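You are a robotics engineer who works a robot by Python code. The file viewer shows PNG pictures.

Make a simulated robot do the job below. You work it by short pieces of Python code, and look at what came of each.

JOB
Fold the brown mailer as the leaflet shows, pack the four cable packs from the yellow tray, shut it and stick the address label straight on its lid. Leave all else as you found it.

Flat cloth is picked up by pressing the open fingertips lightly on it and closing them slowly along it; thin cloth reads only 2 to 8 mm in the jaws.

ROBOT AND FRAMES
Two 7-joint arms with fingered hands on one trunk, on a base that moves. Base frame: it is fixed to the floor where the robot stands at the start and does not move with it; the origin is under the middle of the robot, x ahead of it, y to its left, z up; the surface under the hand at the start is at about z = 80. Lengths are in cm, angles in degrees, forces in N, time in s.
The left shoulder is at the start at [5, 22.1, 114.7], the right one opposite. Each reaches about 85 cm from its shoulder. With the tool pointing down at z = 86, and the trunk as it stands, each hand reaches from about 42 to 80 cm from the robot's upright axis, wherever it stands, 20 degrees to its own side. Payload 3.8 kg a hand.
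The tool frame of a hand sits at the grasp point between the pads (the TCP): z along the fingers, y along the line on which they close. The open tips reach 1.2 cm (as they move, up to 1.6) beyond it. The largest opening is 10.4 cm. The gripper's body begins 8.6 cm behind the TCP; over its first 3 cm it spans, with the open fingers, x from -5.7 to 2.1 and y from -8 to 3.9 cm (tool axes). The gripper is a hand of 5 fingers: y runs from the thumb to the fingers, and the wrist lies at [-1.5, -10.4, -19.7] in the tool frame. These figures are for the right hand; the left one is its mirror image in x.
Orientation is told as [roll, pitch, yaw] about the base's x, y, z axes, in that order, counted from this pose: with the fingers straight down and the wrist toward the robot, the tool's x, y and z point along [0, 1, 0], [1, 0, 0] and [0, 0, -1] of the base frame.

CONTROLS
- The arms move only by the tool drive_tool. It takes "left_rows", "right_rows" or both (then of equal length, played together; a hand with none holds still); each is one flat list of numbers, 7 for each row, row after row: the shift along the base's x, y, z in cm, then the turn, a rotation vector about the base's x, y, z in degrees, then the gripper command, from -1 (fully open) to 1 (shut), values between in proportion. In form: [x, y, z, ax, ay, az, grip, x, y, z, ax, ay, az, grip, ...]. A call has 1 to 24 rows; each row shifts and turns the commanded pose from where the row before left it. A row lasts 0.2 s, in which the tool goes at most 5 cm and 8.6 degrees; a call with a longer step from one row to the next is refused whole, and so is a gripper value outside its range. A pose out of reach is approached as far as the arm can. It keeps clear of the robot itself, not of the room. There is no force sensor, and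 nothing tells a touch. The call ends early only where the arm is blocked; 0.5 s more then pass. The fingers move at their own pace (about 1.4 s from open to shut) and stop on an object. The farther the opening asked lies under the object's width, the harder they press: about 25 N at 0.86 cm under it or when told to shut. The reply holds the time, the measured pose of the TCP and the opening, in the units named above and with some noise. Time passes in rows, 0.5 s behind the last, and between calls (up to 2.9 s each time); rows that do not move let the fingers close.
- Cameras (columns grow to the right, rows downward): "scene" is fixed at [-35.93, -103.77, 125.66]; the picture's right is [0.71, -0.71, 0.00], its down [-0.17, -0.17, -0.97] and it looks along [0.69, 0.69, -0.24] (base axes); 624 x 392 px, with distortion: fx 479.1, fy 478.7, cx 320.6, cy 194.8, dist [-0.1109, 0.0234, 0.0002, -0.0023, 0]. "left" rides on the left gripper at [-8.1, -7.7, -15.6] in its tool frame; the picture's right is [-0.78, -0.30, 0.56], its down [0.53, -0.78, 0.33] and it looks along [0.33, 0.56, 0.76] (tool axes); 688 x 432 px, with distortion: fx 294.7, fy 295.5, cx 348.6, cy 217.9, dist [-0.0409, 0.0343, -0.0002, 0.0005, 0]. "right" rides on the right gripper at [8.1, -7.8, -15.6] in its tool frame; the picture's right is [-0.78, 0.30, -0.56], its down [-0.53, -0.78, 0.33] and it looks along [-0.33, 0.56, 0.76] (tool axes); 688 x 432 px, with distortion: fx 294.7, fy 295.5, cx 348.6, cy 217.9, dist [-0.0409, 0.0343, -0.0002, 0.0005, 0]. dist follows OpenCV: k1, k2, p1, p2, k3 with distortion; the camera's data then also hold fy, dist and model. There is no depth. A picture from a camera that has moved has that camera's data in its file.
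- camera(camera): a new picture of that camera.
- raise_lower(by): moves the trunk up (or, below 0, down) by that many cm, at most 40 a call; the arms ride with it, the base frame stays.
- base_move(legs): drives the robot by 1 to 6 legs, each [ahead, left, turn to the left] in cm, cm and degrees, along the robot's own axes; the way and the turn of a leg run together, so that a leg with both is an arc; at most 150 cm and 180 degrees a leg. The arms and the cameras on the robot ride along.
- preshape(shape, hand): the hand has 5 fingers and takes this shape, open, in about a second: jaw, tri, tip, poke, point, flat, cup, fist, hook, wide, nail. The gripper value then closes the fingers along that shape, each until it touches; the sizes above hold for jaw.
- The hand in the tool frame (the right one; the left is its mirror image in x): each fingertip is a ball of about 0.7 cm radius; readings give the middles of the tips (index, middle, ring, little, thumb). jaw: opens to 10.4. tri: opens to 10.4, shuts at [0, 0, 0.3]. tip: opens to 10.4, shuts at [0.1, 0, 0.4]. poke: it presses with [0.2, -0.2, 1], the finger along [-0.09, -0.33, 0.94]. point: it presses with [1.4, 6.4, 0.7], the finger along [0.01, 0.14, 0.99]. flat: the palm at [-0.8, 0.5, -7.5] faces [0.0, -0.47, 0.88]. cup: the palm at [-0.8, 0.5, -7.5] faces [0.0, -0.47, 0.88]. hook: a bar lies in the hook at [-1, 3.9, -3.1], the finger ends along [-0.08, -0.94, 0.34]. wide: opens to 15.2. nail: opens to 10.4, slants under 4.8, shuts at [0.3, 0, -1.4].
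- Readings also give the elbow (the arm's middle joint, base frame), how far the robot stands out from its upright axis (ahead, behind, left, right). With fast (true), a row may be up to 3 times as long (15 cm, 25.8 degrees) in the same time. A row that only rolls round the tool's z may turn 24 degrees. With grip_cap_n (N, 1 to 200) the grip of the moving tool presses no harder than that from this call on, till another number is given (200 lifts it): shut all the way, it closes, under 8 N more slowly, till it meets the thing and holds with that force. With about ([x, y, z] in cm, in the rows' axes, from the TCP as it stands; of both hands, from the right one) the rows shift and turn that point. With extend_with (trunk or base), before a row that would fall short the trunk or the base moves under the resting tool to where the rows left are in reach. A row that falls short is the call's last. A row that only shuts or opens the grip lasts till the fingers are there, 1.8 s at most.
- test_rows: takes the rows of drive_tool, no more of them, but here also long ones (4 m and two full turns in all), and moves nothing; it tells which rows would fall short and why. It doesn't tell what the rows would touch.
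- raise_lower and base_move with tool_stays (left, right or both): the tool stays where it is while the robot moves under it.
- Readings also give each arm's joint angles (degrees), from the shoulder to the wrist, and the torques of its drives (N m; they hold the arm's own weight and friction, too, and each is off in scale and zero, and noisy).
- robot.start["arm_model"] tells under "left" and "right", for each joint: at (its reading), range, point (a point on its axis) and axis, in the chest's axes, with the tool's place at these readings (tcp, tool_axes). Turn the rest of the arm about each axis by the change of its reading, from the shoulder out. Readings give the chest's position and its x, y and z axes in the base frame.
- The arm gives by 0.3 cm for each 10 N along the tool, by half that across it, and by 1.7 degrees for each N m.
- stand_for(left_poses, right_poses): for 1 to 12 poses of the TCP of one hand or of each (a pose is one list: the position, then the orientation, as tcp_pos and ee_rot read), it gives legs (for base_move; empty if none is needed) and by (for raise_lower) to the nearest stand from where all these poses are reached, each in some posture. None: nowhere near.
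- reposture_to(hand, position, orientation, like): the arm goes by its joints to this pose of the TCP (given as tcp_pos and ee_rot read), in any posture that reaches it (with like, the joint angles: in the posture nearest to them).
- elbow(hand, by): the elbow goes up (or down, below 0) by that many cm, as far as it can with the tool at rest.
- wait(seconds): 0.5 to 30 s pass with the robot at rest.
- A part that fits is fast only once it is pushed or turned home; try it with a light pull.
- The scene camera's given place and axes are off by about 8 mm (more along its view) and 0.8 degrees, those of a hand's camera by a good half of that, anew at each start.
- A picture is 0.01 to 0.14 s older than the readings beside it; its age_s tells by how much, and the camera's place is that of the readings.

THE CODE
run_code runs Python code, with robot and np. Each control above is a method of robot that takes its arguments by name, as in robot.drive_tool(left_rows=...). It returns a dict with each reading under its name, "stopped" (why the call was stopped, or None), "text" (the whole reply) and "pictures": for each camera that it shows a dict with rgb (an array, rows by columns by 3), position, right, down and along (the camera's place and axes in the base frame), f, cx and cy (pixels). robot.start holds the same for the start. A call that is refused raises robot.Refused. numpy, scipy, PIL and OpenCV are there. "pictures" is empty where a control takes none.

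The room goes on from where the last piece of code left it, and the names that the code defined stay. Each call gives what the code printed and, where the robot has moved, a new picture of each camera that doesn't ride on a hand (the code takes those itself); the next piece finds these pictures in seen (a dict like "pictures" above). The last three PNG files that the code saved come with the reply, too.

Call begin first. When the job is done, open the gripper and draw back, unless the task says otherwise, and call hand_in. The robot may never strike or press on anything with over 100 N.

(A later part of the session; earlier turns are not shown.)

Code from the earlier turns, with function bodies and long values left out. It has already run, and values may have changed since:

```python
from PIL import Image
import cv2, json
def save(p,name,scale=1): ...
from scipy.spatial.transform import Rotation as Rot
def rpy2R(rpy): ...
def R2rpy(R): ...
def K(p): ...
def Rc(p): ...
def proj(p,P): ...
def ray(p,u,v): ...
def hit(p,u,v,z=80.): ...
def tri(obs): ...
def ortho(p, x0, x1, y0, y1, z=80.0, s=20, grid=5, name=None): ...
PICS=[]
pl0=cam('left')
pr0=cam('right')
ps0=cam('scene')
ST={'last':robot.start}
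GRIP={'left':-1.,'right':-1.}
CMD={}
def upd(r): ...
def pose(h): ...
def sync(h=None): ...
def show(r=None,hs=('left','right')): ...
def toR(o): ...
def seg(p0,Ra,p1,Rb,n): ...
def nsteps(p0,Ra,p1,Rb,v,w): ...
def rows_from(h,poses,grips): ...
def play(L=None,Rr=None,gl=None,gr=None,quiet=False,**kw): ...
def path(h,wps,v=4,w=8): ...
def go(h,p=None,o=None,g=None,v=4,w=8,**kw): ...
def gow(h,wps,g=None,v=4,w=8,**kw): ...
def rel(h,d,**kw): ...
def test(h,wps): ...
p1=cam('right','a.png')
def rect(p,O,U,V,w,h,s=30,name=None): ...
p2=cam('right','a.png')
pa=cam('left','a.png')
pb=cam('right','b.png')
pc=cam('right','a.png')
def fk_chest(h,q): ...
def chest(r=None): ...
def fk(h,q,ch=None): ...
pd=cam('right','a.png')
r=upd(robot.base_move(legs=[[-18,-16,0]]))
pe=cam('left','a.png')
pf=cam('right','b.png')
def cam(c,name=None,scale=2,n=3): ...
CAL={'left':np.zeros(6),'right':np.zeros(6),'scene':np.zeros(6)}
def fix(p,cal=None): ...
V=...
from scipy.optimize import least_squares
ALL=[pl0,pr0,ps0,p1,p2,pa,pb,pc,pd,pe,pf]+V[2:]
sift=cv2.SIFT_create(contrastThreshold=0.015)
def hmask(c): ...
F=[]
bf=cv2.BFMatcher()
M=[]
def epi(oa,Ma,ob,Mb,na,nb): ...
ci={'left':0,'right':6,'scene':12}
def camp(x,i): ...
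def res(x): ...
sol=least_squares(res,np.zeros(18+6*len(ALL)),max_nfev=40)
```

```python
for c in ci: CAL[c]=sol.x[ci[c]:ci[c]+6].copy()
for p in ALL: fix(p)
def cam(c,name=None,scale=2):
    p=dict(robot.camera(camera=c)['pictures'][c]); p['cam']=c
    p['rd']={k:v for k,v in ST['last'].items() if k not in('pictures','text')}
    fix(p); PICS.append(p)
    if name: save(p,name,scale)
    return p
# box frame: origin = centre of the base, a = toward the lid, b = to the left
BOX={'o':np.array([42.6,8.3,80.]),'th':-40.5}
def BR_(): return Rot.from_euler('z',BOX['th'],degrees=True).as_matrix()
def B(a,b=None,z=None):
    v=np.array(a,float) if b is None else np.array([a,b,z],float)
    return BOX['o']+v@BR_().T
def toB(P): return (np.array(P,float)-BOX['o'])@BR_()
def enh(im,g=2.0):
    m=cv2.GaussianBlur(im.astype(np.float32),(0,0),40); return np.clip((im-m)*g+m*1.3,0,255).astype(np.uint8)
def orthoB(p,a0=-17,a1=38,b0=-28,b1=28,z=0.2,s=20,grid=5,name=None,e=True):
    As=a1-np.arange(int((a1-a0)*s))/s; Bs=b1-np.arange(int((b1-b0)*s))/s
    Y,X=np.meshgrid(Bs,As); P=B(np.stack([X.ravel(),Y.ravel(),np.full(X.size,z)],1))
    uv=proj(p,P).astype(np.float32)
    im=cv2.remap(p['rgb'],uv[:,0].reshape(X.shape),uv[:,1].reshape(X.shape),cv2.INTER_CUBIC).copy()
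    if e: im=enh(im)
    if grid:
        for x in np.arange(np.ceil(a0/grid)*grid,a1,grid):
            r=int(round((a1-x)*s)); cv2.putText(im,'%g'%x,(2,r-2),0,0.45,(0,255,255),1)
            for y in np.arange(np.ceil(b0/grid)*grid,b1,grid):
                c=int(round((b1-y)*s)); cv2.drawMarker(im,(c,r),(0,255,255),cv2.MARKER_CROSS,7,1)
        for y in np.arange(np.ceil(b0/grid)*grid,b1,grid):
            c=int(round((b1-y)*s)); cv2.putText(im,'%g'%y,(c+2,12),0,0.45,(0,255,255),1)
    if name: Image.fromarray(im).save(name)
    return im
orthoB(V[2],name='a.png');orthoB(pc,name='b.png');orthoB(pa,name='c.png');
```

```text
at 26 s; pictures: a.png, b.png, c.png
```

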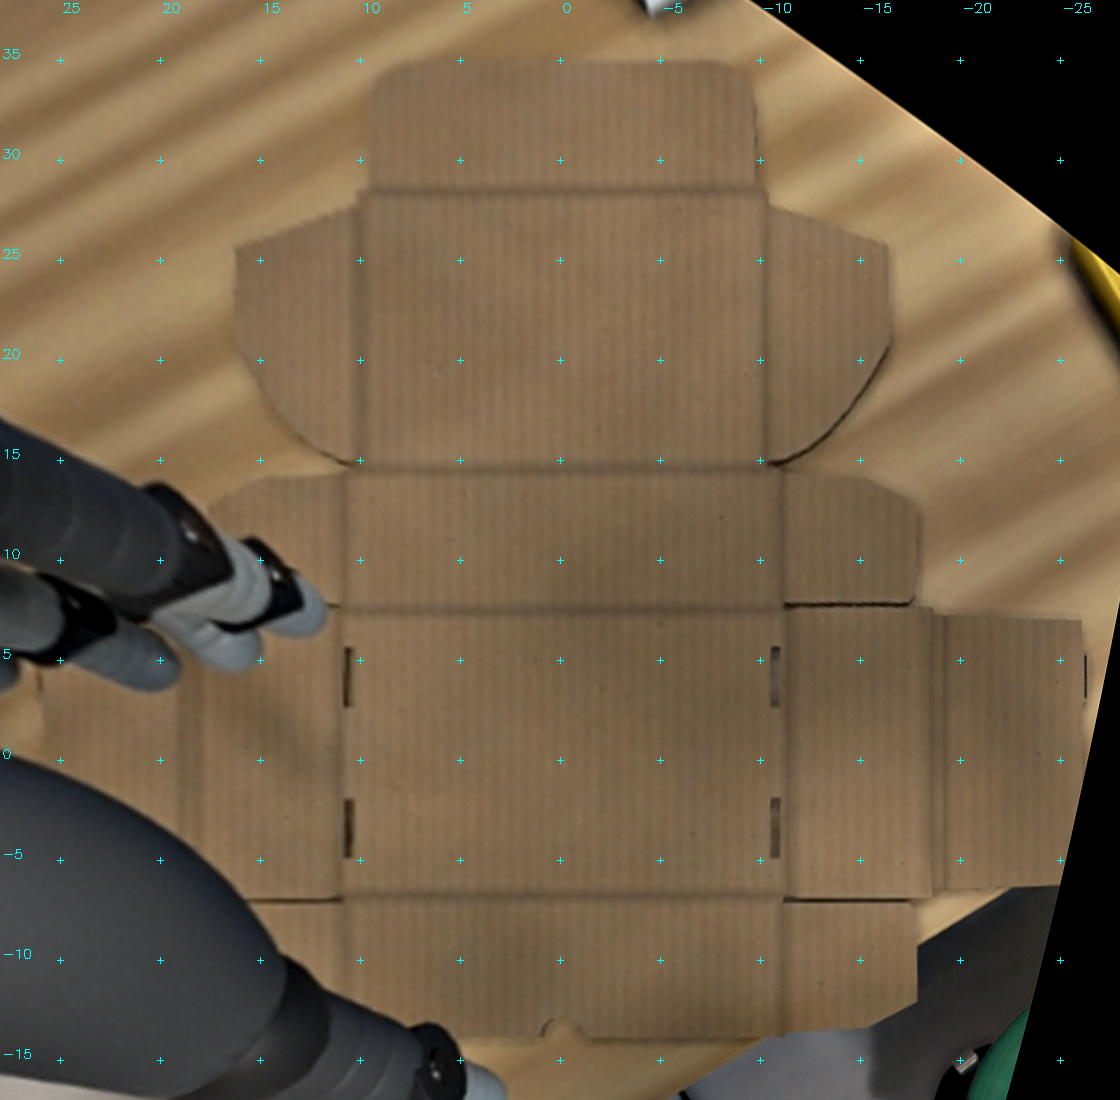

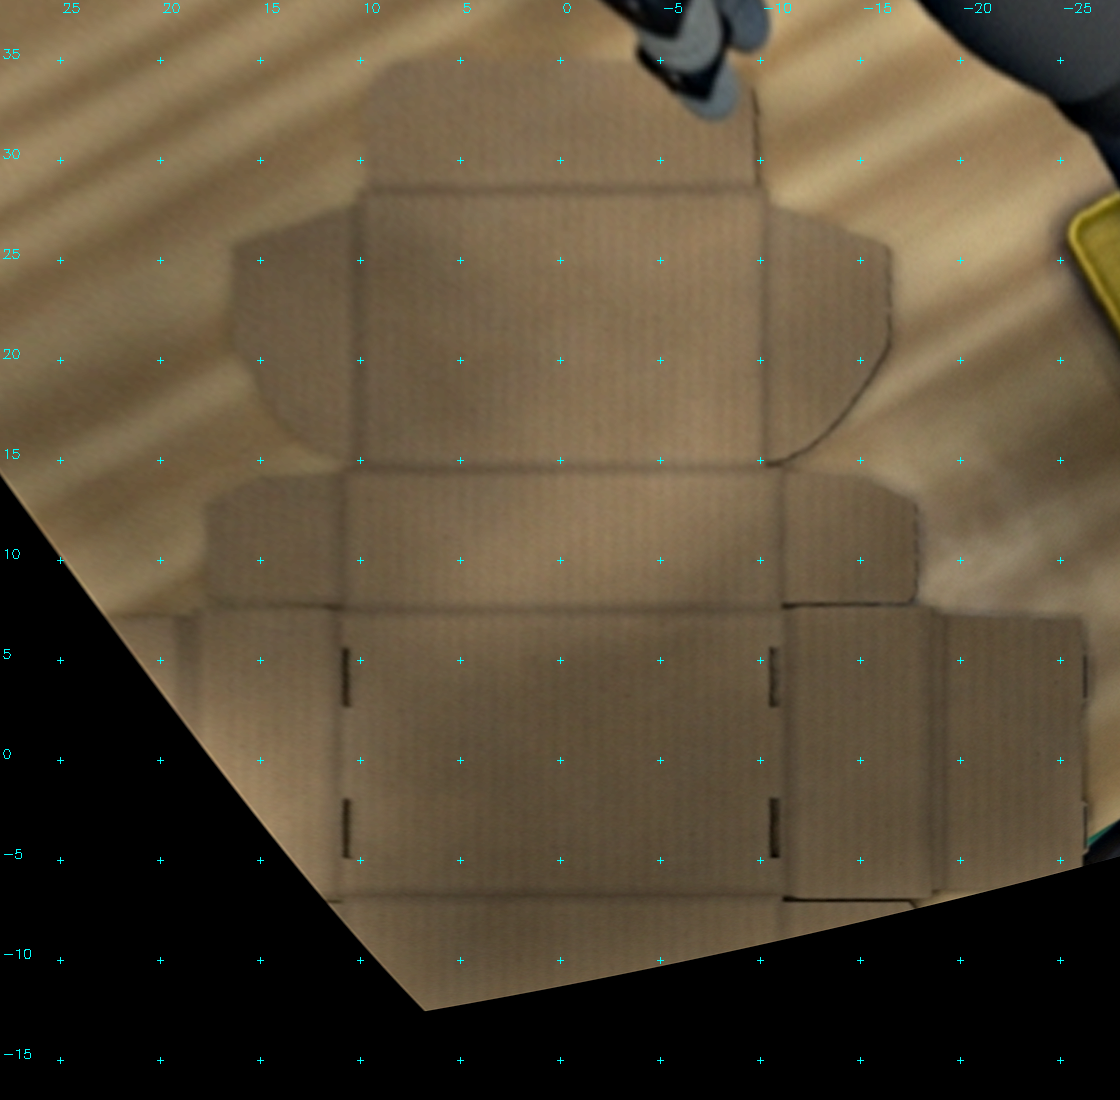

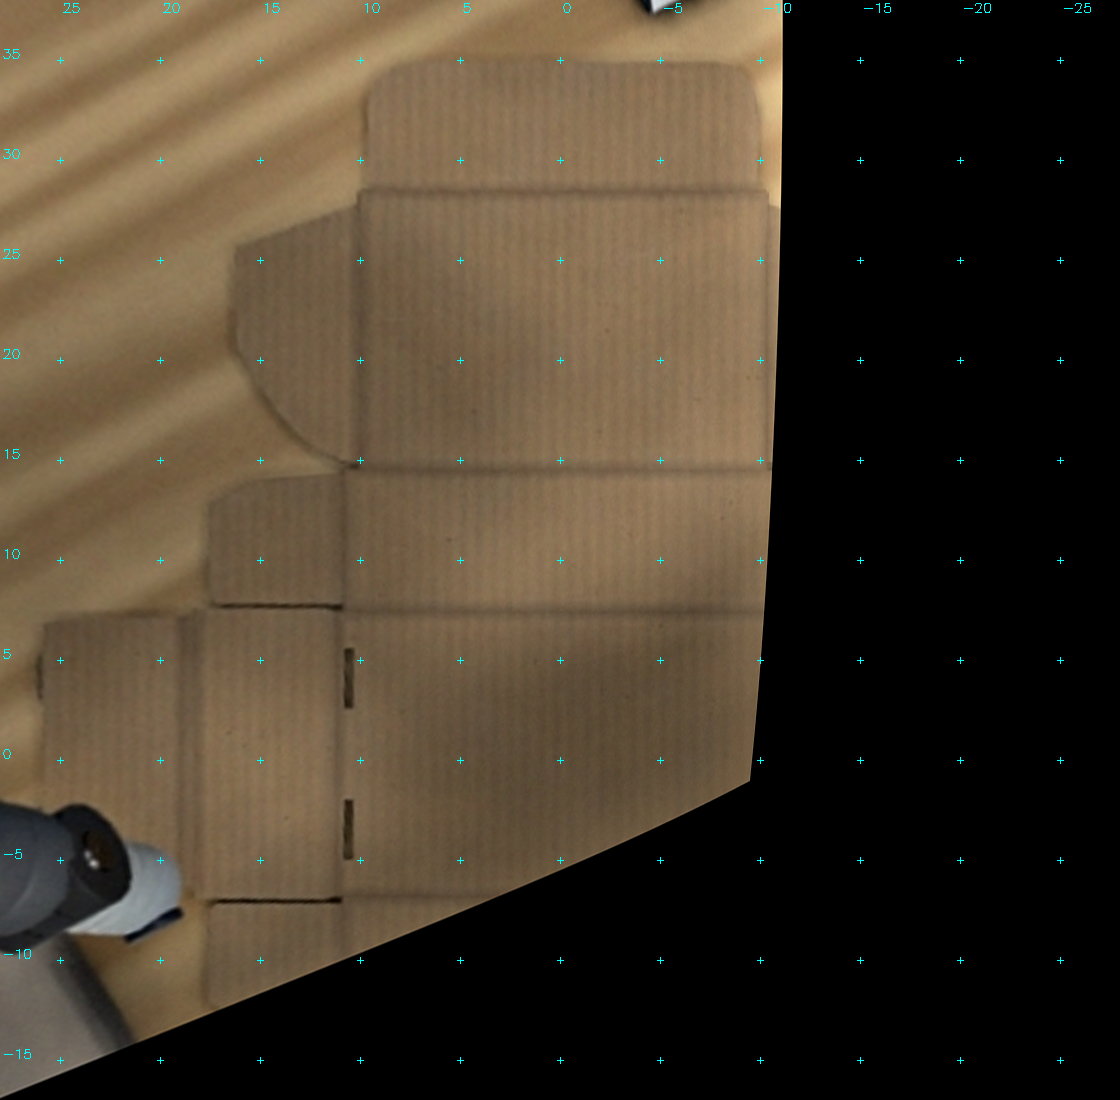

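```python
BOX['o']=B(0.4,-0.1,0)
play(L=path('left',[([36,5,98],[0,-15,-50])]),Rr=path('right',[([42,-22,100],[0,0,30])]))
def shape(h,s):
    r=upd(robot.preshape(shape=s,hand=h)); GRIP[h]=-1.; print(s,r[h+'_fingertips'],r[h+'_finger_gap'],r[h+'_tcp_pos']); return r
def grip(h,g,n=1,**kw):
    ps=[CMD[h]]*n
    r=play(L=ps,gl=g,quiet=True,**kw) if h=='left' else play(Rr=ps,gr=g,quiet=True,**kw)
    print('grip',h,g,'gap',r[h+'_finger_gap'],r[h+'_fingertips']); return r
ims=[];own=[]
for s in ['jaw','poke','point','nail','flat','hook']:
    shape('right',s); ims.append(cam('left')['rgb']); own.append(cam('right')['rgb'])
Image.fromarray(np.vstack([np.hstack(ims[i:i+2]) for i in (0,2,4)])).save('a.png')
Image.fromarray(np.vstack([np.hstack(own[i:i+2]) for i in (0,2,4)])).save('b.png')
```

```text
t 27.2 stopped None
  left [36.06, 5.08, 97.79] [0.1, -15.2, -50.1] gap 10.39 err [ 0.06  0.08 -0.21] q [37.2, 41.9, -7.6, 106.0, 75.1, -77.8, -24.8] elb [0.23, 24.88, 97.21]
  right [41.92, -22.06, 99.92] [-0.3, 0.3, 30.0] gap 10.36 err [-0.08 -0.06 -0.08] q [73.2, 25.3, -47.7, 89.8, 52.8, -83.5, 16.7] elb [12.71, -48.94, 105.3]
jaw [[0.55, 5.82, 0.26], [-1.14, 5.96, 0.41], [-2.8, 5.86, -0.02], [-4.29, 5.76, -1.91], [-0.02, -5.89, 0.21]] 10.36 [41.83, -22.15, 99.87]
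poke [[0.26, 0.71, 0.55], [-0.92, -0.3, -4.23], [-2.5, -0.66, -5.17], [-3.95, -0.95, -5.63], [1.1, 0.21, -3.88]] 0.01 [41.81, -22.16, 99.89]
point [[1.42, 6.33, 0.12], [-1.07, -0.76, -5.17], [-2.47, -0.96, -5.78], [-3.73, -1.13, -6.05], [1.82, 3.4, -2.63]] 0.01 [41.82, -22.16, 99.89]
nail [[0.08, 5.65, 0.34], [-0.84, -0.46, -4.81], [-2.55, -0.8, -5.6], [-3.64, -0.9, -6.31], [0.32, -5.52, 0.27]] 9.8 [41.82, -22.16, 99.87]
flat [[1.18, 9.35, -2.21], [-1.11, 10.4, -1.68], [-3.58, 8.89, -1.45], [-5.63, 6.7, -2.88], [4.86, 5.05, -4.49]] 0.0 [41.83, -22.15, 99.87]
hook [[0.77, 3.36, -1.55], [-1.03, 4.08, -0.78], [-2.76, 3.54, -1.31], [-4.86, 2.72, -2.82], [4.82, 5.04, -4.26]] 3.98 [41.82, -22.16, 99.88]
at 35 s; pictures: scene, a.png, b.png
```

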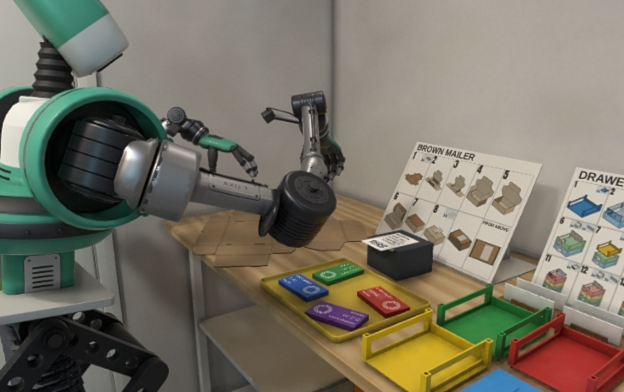

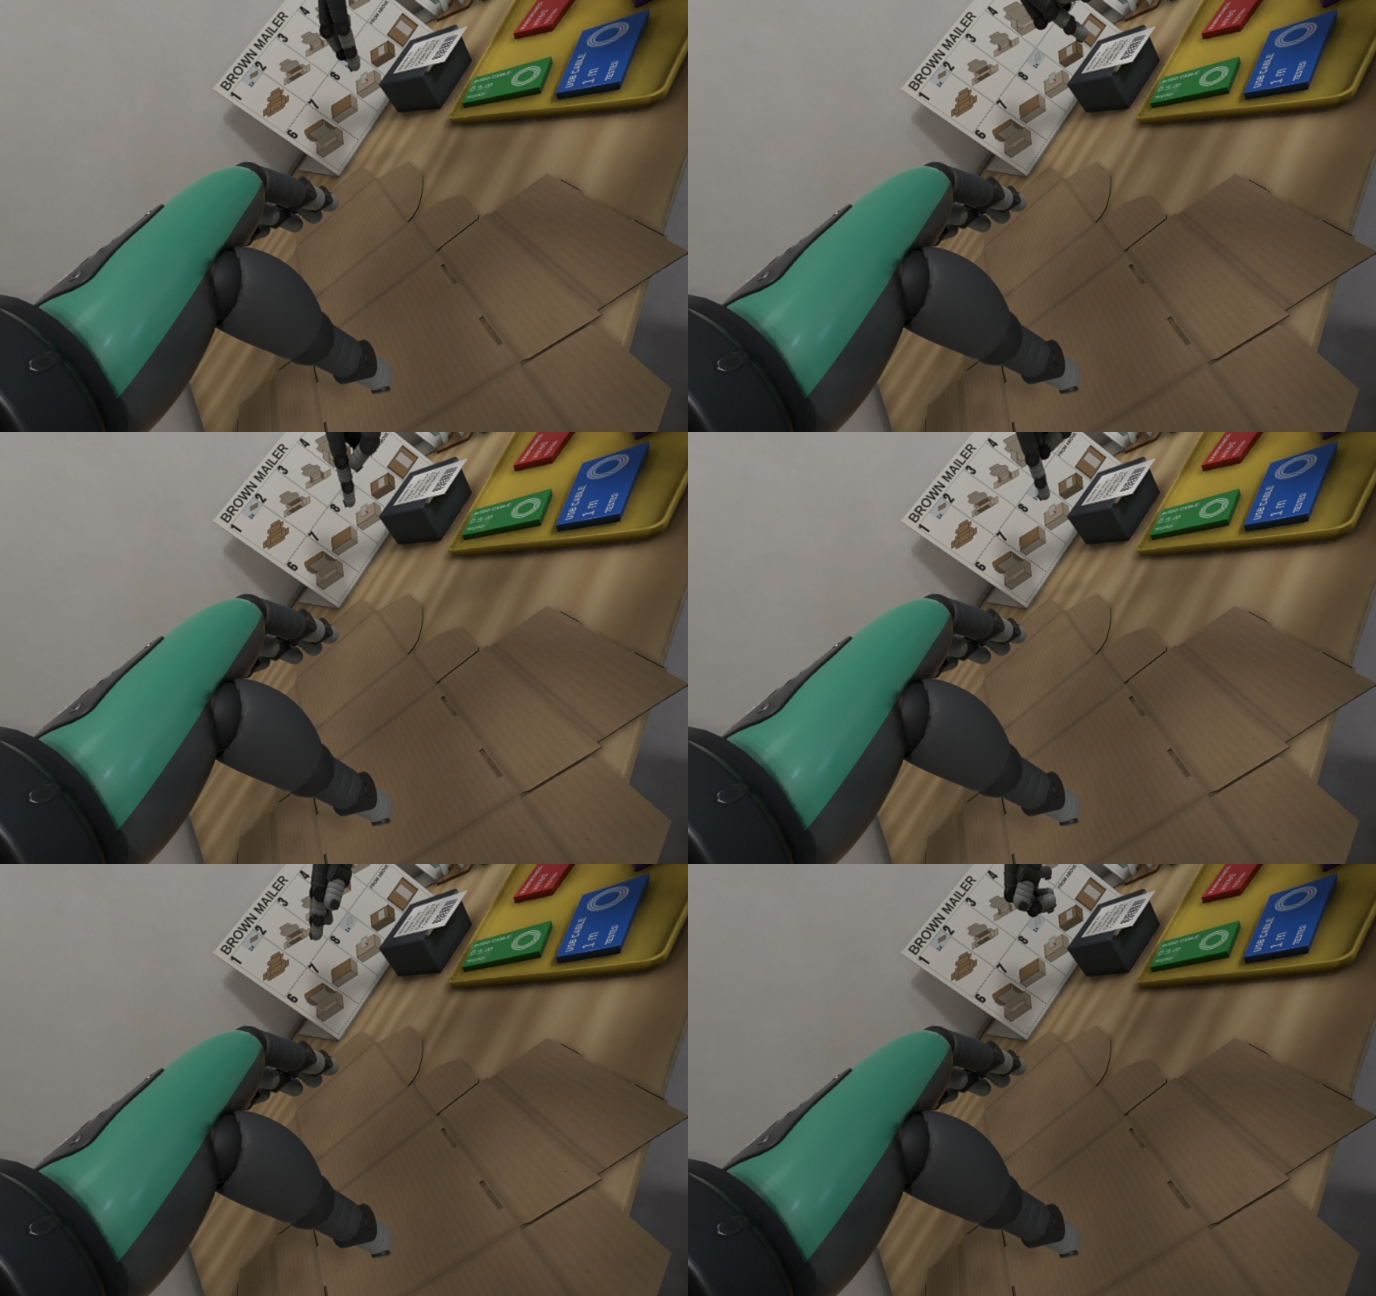

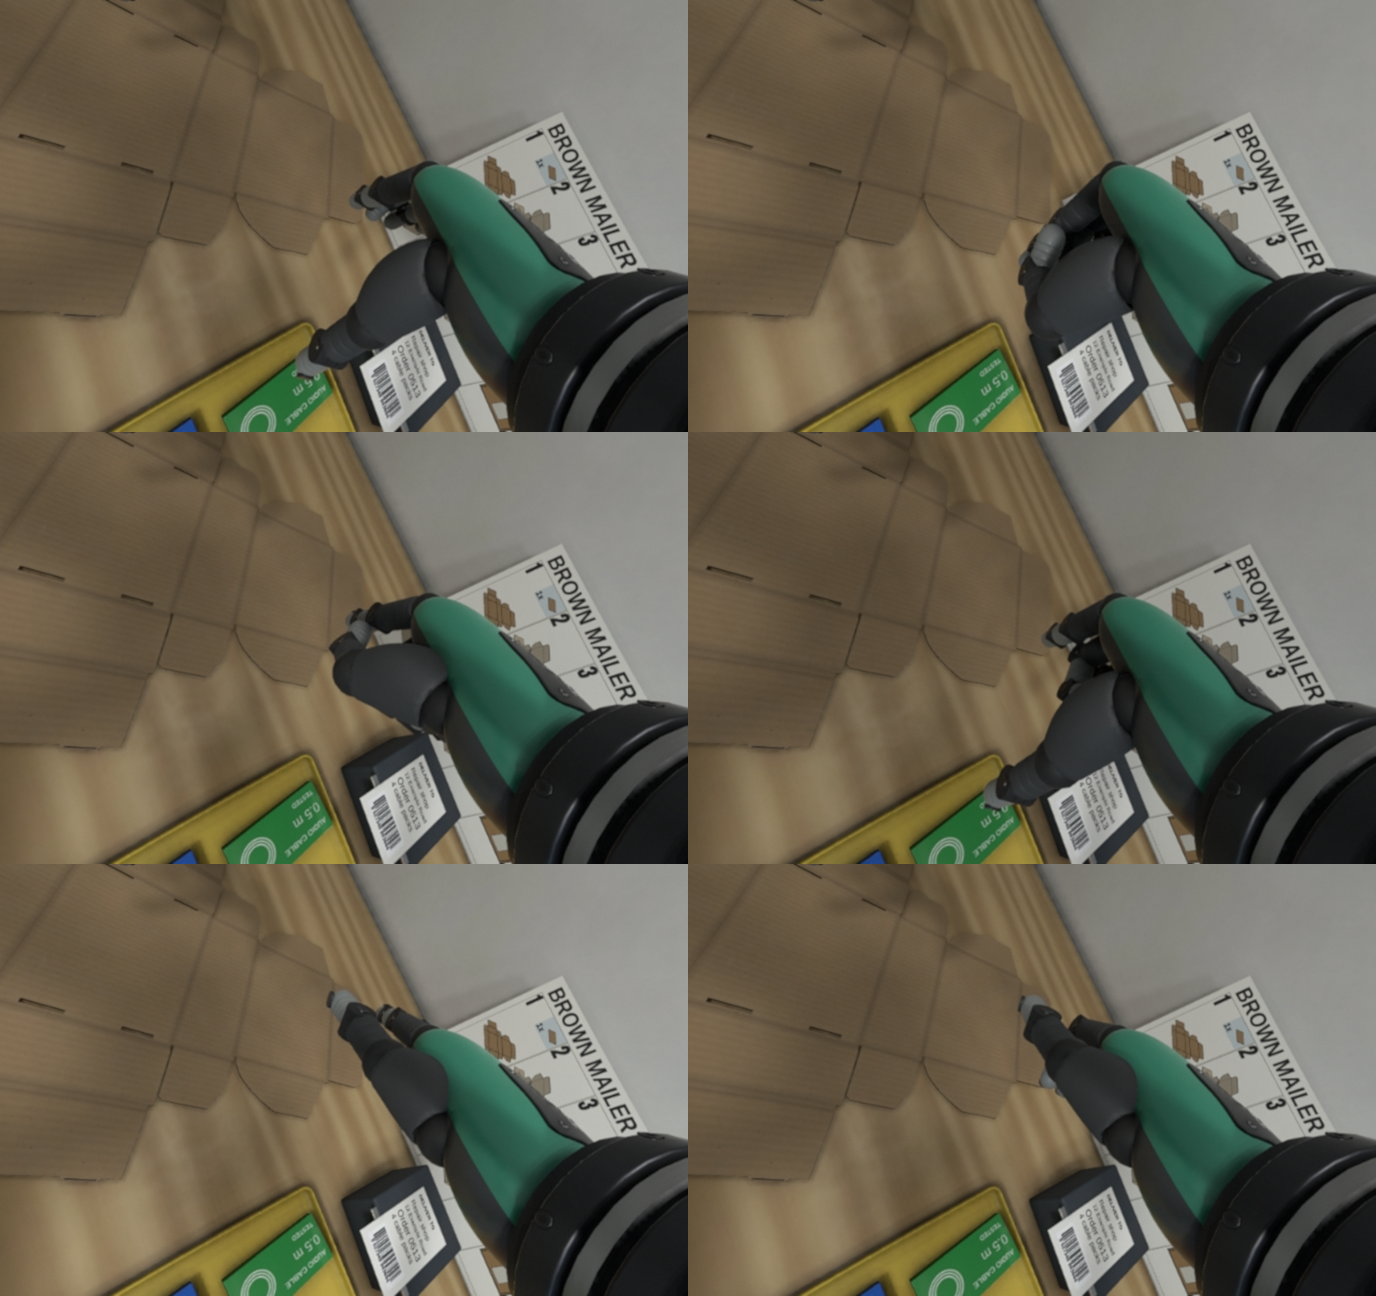

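```python
print(test('left',[([36,0,103],[0,-30,-75])]))
play(L=path('left',[([34,-2,104],[0,-28,-75])]),Rr=path('right',[([38,-19,100],[0,0,10])]))
def side(h,p,s=22,name=None):
    P,R=pose(h); 
    z,y=np.meshgrid(np.arange(-20*s,4*s)/s,np.arange(-12*s,12*s)/s,indexing='ij')
    Q=P+y.reshape(-1,1)*R[:,1]+z.reshape(-1,1)*R[:,2]; uv=proj(p,Q).astype(np.float32)
    im=cv2.remap(p['rgb'],uv[:,0].reshape(z.shape),uv[:,1].reshape(z.shape),cv2.INTER_CUBIC)
    im=(255*(im/255.)**0.7).astype(np.uint8).copy()
    for a in range(-20,4,2):
        for b in range(-12,12,2): cv2.circle(im,(int((b+12)*s),int((a+20)*s)),3 if a==b==0 else 1,(255,255,0),-1)
    return im
ims=[]
for s in ['jaw','poke','point','nail']:
    shape('right',s); ims.append(side('right',cam('left')))
grip('right',0.3); ims.append(side('right',cam('left')))
grip('right',0.8); ims.append(side('right',cam('left','b.png')))
Image.fromarray(np.vstack([np.hstack(ims[i:i+3]) for i in (0,3)])).save('a.png')
cam('right','c.png');
```

```text
every row is in reach
left fingertips at the last pose, as now bent (base frame): [[36.8, -5.1, 105.5], [38.5, -4.8, 105.5], [40.1, -4.3, 105.9], [41.3, -2.7, 107.4], [34.8, 4.9, 99.8]]
t 36.1 stopped None
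  left [34.1, -1.92, 103.95] [-0.2, -27.7, -75.0] gap 10.39 err [ 0.1   0.08 -0.05] q [46.4, 33.3, -8.7, 98.4, 93.8, -85.3, -41.5] elb [4.56, 21.59, 97.3]
  right [38.0, -19.11, 99.93] [0.0, -0.2, 10.3] gap 3.98 err [ 0.   -0.11 -0.07] q [72.2, 21.9, -51.6, 100.1, 39.0, -94.8, 44.6] elb [12.76, -47.01, 104.28]
jaw [[0.68, 5.57, 0.34], [-1.05, 5.92, 0.31], [-2.76, 5.72, 0.04], [-4.37, 5.28, -1.71], [0.47, -5.4, 0.29]] 9.62 [38.02, -19.14, 99.93]
poke [[0.11, 0.5, 0.41], [-0.89, -0.45, -4.55], [-2.52, -0.71, -4.98], [-3.92, -0.88, -5.5], [1.07, 0.06, -3.9]] 0.0 [38.01, -19.14, 99.93]
point [[1.39, 6.45, -0.01], [-0.9, -0.64, -5.53], [-2.56, -1.1, -5.61], [-3.84, -1.12, -6.11], [1.79, 3.21, -2.66]] 0.0 [38.01, -19.14, 99.93]
nail [[0.11, 5.76, 0.15], [-0.84, -0.36, -4.76], [-2.47, -0.78, -5.58], [-3.56, -0.88, -6.27], [0.11, -5.34, 0.35]] 9.98 [38.02, -19.14, 99.93]
grip right 0.3 gap 3.51 [[0.19, 2.47, -1.3], [-0.92, -0.38, -4.67], [-2.49, -0.69, -5.5], [-3.74, -0.78, -6.15], [0.14, -2.6, -1.55]]
grip right 0.8 gap 1.05 [[0.26, 1.21, -1.36], [-0.92, -0.38, -4.67], [-2.49, -0.69, -5.5], [-3.51, -0.83, -6.05], [0.27, -1.29, -1.46]]
at 45 s; pictures: scene, b.png, a.png, c.png
```

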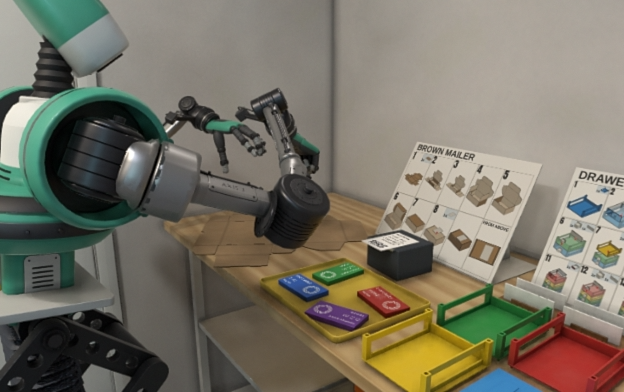

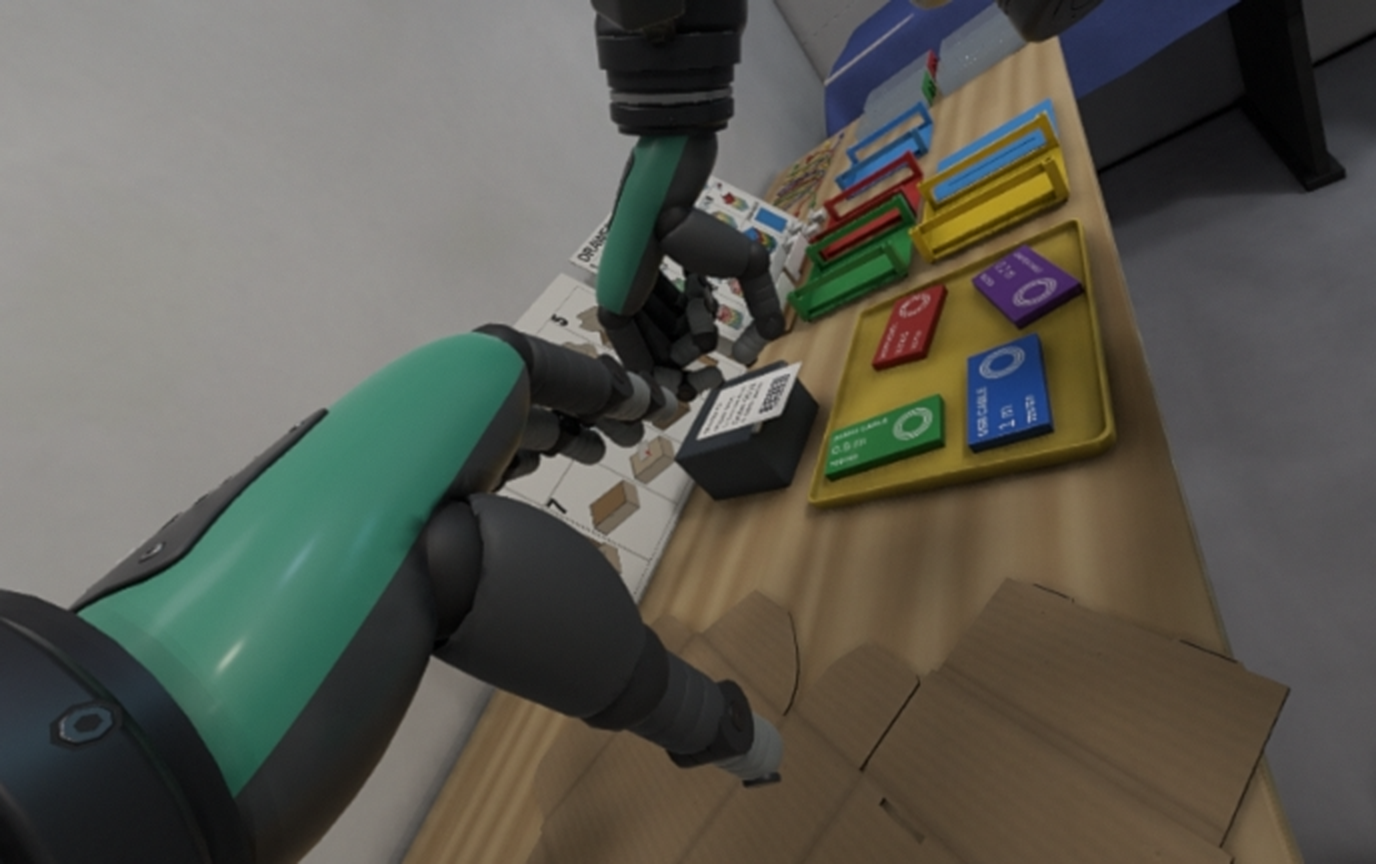

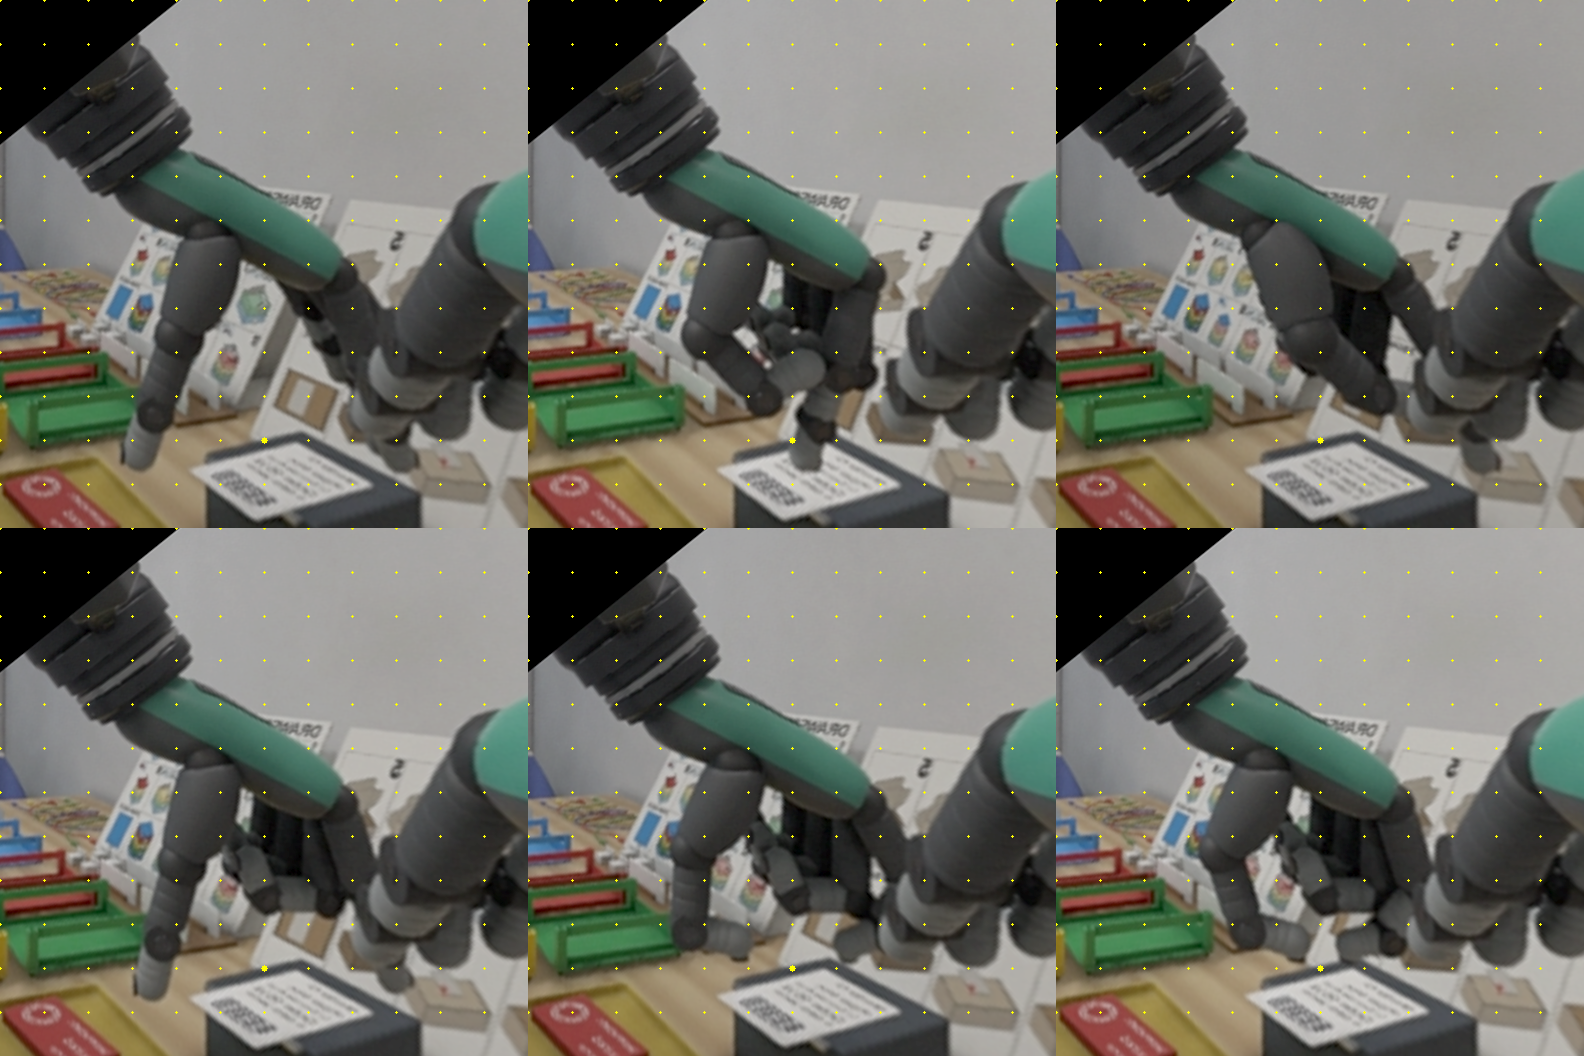

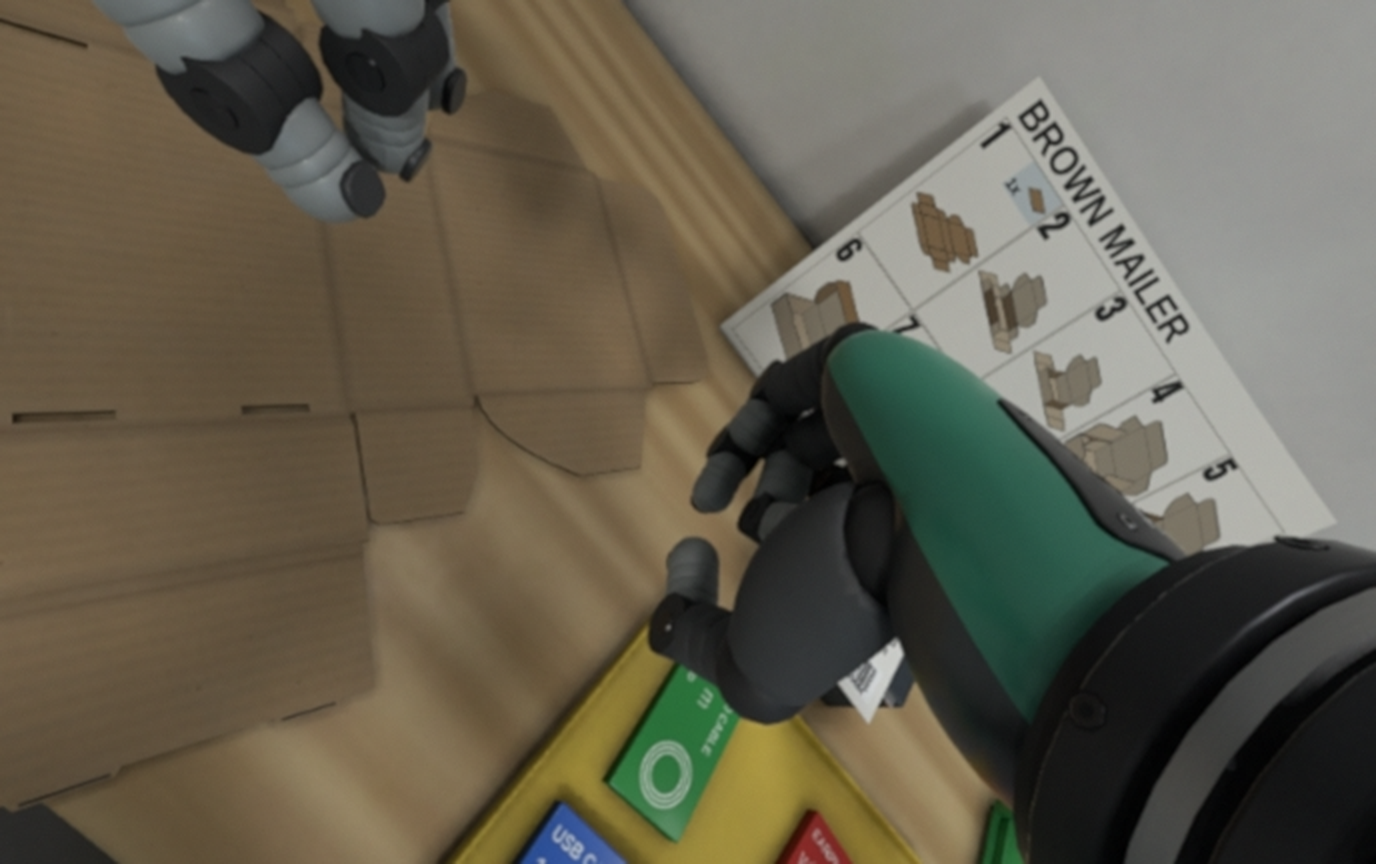

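```python
def jac(h,r=None):
    r=r or ST['last']; p,R,pts,axs=fk(h,r[h+'_joint angles'],chest(r))
    return np.cross(axs,(p-pts)/100.)   # 7x3
def force(h,r0,r=None):
    r=r or ST['last']; dt=np.array(r[h+'_joint torques'])-np.array(r0[h+'_joint torques'])
    w=np.array([1,1,1,1.3,3,3,3.])
    return -np.linalg.lstsq(jac(h,r)*w[:,None],dt*w,rcond=None)[0]
def tips(h,r=None):
    r=r or ST['last']; P=np.array(r[h+'_tcp_pos']);R=rpy2R(r[h+'_ee_rot']); return P+np.array(r[h+'_fingertips'])@R.T
def RB(yaw,pitch=0,roll=0): return rpy2R([roll,pitch,BOX['th']+yaw])
go('left',B(-16,10,22),RB(0),quiet=True)
shape('right','jaw'); grip('right',-0.6)
print(test('right',[(B(1,-5,10),RB(90)),(B(1,-5,1),RB(90))]))
go('right',B(1,-5,10),RB(90)); go('right',B(1,-5,2.2),v=2)
r0=ST['last']
for i in range(9):
    r=rel('right',[0,0,-0.15],quiet=True)
    print(CMD['right'][0][2].round(2),(np.array(r['right_tcp_pos'])-CMD['right'][0]).round(2),force('right',r0).round(1),tips('right')[:,2].round(2))
    if force('right',r0)[2]>10: break
cam('left','a.png');cam('right','b.png');
```

```text
jaw [[0.46, 5.7, 0.34], [-1.22, 5.28, 0.42], [-2.74, 5.17, 0.15], [-4.31, 4.54, -1.45], [0.21, -5.65, 0.25]] 9.44 [38.06, -19.03, 99.9]
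grip right -0.6 gap 8.23 [[0.55, 4.86, 0.42], [-1.09, 4.98, 0.46], [-2.82, 4.92, 0.07], [-4.37, 4.95, -1.5], [0.0, -4.91, 0.27]]
every row is in reach
right fingertips at the last pose, as now bent (base frame): [[43.1, 7.7, 80.5], [44.4, 6.6, 80.5], [45.7, 5.5, 80.9], [46.9, 4.6, 82.4], [37.2, -0.1, 80.6]]
t 52.9 stopped None
  right [40.57, 3.62, 89.86] [0.0, 0.1, 49.5] gap 8.23 err [ 0.22  0.11 -0.14] q [81.2, -10.2, -69.5, 49.9, 57.9, -59.7, 6.7] elb [14.46, -30.6, 107.65]
t 54.2 stopped None
  right [40.54, 3.55, 82.03] [0.0, 0.0, 49.5] gap 8.23 err [ 0.19  0.04 -0.17] q [80.1, -10.9, -83.9, 43.6, 66.8, -47.0, 6.6] elb [13.42, -30.02, 106.16]
82.05 [ 0.16  0.08 -0.06] [ 0.1  0.5 -0.6] [81.57 81.53 81.92 83.49 81.72]
81.9 [ 0.16  0.1  -0.01] [ 0.2  0.2 -0.3] [81.47 81.43 81.82 83.38 81.62]
81.75 [ 0.04  0.23 -0.08] [-0.1  0.   0.2] [81.25 81.21 81.6  83.17 81.4 ]
81.6 [ 0.2   0.08 -0.03] [-0.1 -0.1  0. ] [81.15 81.11 81.5  83.06 81.3 ]
81.45 [0.22 0.05 0.06] [0.2 0.4 2.1] [81.1  81.06 81.45 83.03 81.23]
81.3 [0.18 0.21 0.12] [0.1 0.7 4.6] [81.02 81.1  81.38 82.95 81.12]
81.15 [0.17 0.25 0.24] [0.9 0.5 5. ] [81.02 81.12 81.38 82.96 81.07]
81.0 [0.19 0.3  0.39] [0.2 0.4 7.7] [81.02 81.02 81.38 82.95 81.07]
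80.85 [0.15 0.29 0.53] [2.2 0.4 9.4] [81.03 81.07 81.39 82.96 81.04]
at 59 s; pictures: scene, a.png, b.png
```

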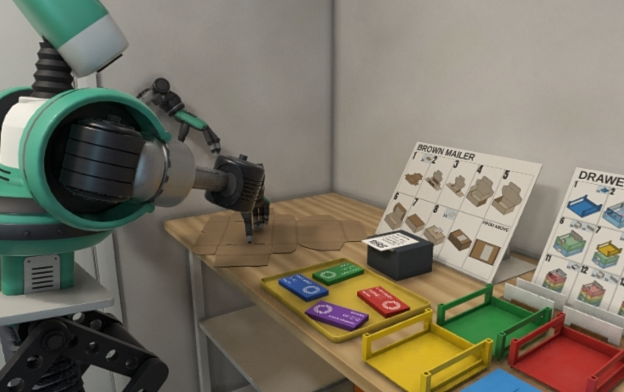

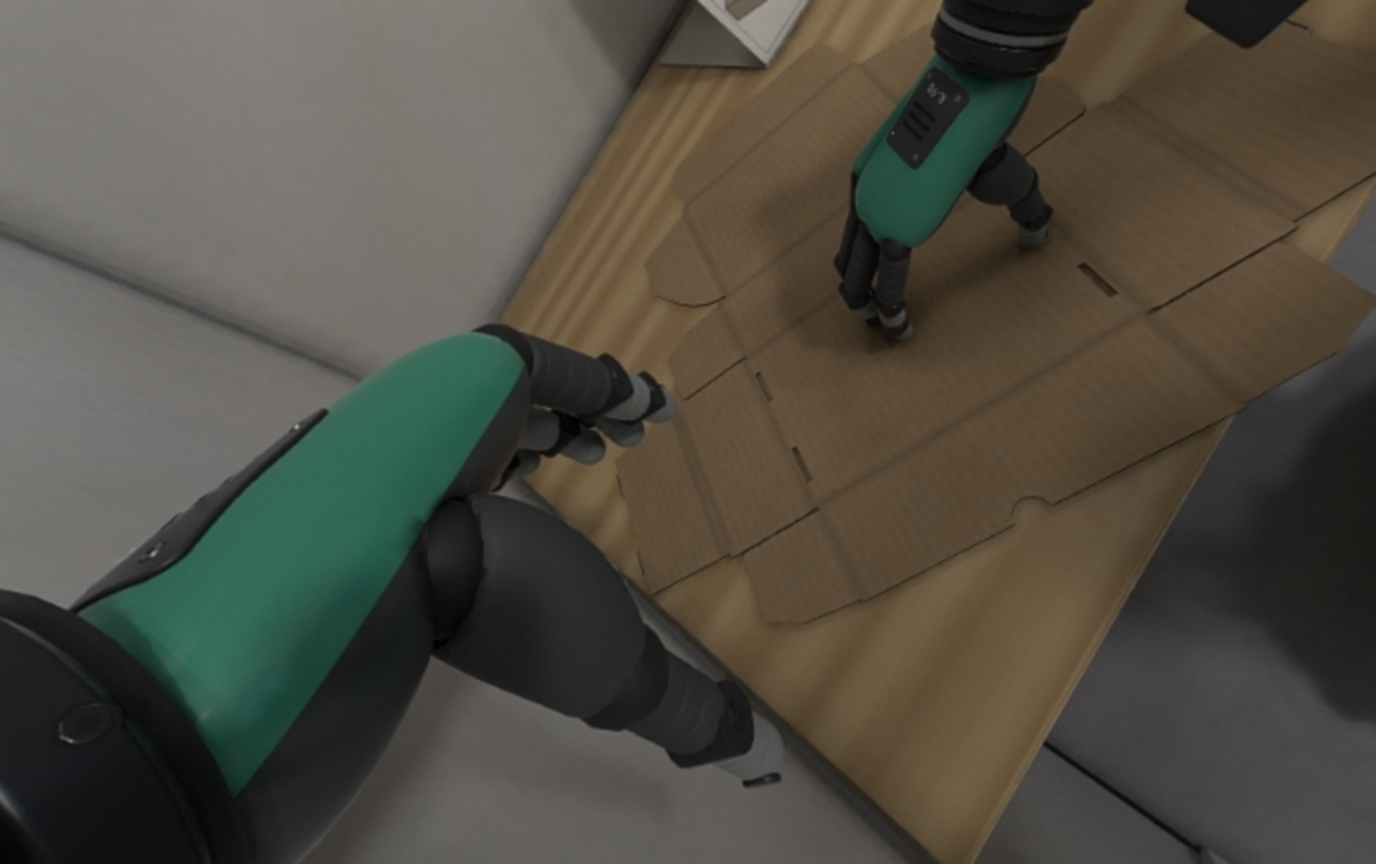

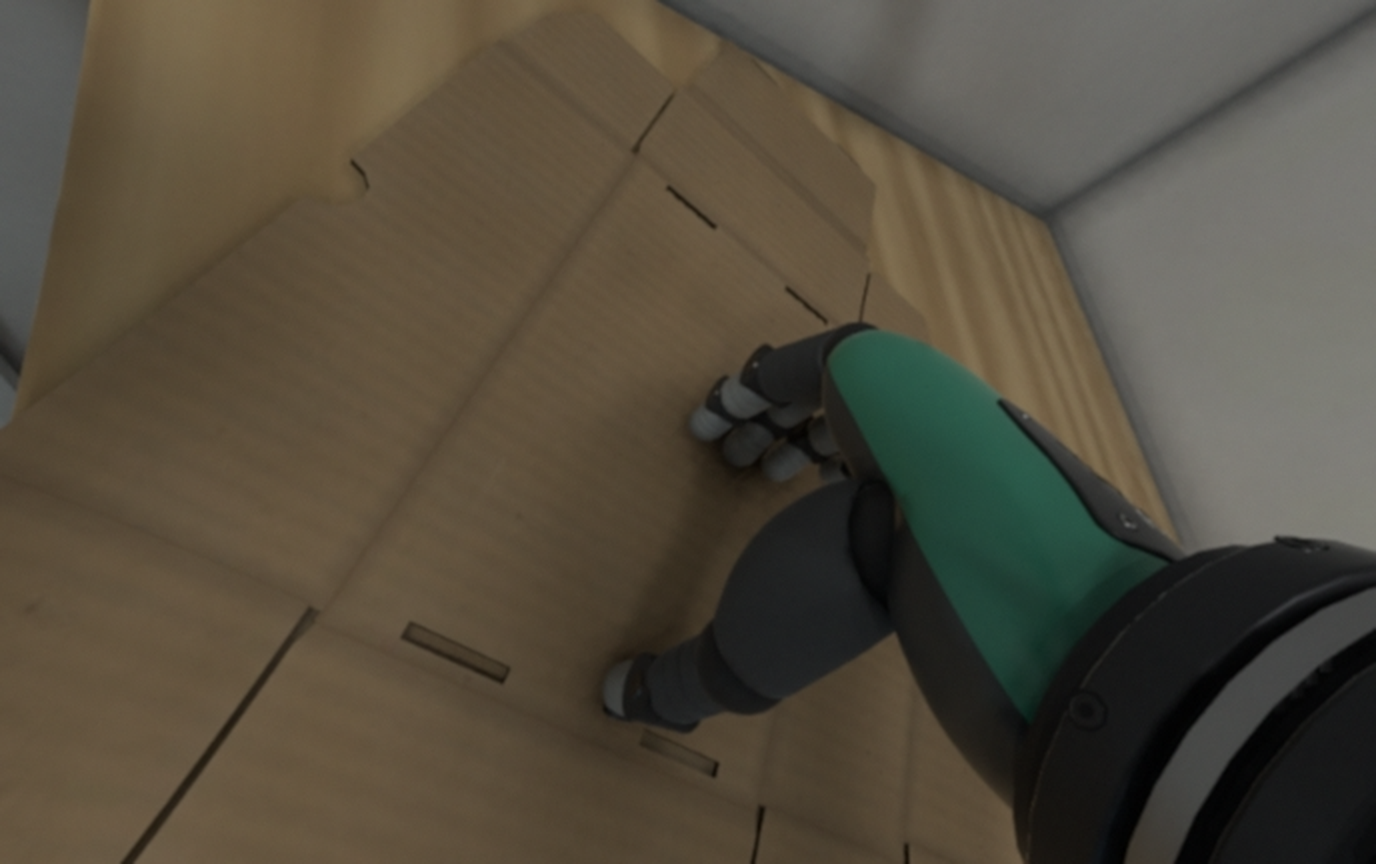

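```python
go('left',B(-14,6,9),RB(0),quiet=True)
shape('left','nail')
ims=[]
for g in [-0.6,-0.4,-0.2,-0.1,0,0.15]:
    grip('left',g); p=cam('left'); ims.append(cv2.resize(p['rgb'][170:400,230:460],None,fx=2,fy=2,interpolation=cv2.INTER_CUBIC))
Image.fromarray(np.vstack([np.hstack(ims[i:i+3]) for i in (0,3)])).save('a.png')
cam('right','b.png'); show()
```

```text
nail [[-0.12, 5.82, 0.38], [0.91, -0.35, -4.31], [2.51, -0.72, -5.02], [3.77, -0.9, -5.52], [0.04, -5.81, 0.21]] 10.34 [35.97, 21.67, 88.87]
grip left -0.6 gap 8.05 [[-0.03, 4.9, 0.39], [0.81, -0.38, -4.65], [2.58, -0.67, -5.47], [3.56, -0.76, -6.23], [0.07, -4.98, 0.36]]
grip left -0.4 gap 7.16 [[0.04, 3.73, 0.41], [0.81, -0.42, -4.82], [2.53, -0.76, -5.61], [3.64, -0.79, -6.19], [0.07, -3.95, 0.29]]
grip left -0.2 gap 6.19 [[-0.05, 3.87, -0.34], [0.91, -0.36, -4.69], [2.47, -0.71, -5.52], [3.59, -0.77, -6.02], [0.01, -3.93, -0.38]]
grip left -0.1 gap 5.86 [[-0.09, 2.61, -0.63], [0.94, -0.43, -5.1], [2.51, -0.73, -5.9], [3.64, -0.77, -6.42], [0.02, -2.8, -0.64]]
grip left 0 gap 5.44 [[0.03, 3.03, -0.93], [0.84, -0.39, -4.72], [2.5, -0.76, -5.61], [3.64, -0.72, -6.3], [-0.05, -3.02, -0.98]]
grip left 0.15 gap 4.32 [[-0.14, 2.89, -1.4], [0.88, -0.4, -4.74], [2.5, -0.76, -5.61], [3.63, -0.83, -6.29], [-0.05, -2.87, -1.53]]
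t 68.5 stopped None
  left [36.11, 21.69, 88.86] [-0.1, 0.2, -40.6] gap 4.32 err [ 0.02  0.07 -0.14] q [33.6, 52.0, -6.4, 87.6, 75.3, -79.4, -36.4] elb [-2.58, 28.71, 99.65]
  right [40.52, 4.0, 81.38] [-0.1, 0.0, 49.5] gap 7.96 err [0.17 0.49 0.53] q [79.4, -12.4, -83.6, 41.0, 66.9, -46.2, 5.3] elb [13.45, -29.24, 106.0]
at 69 s; pictures: scene, a.png, b.png
```

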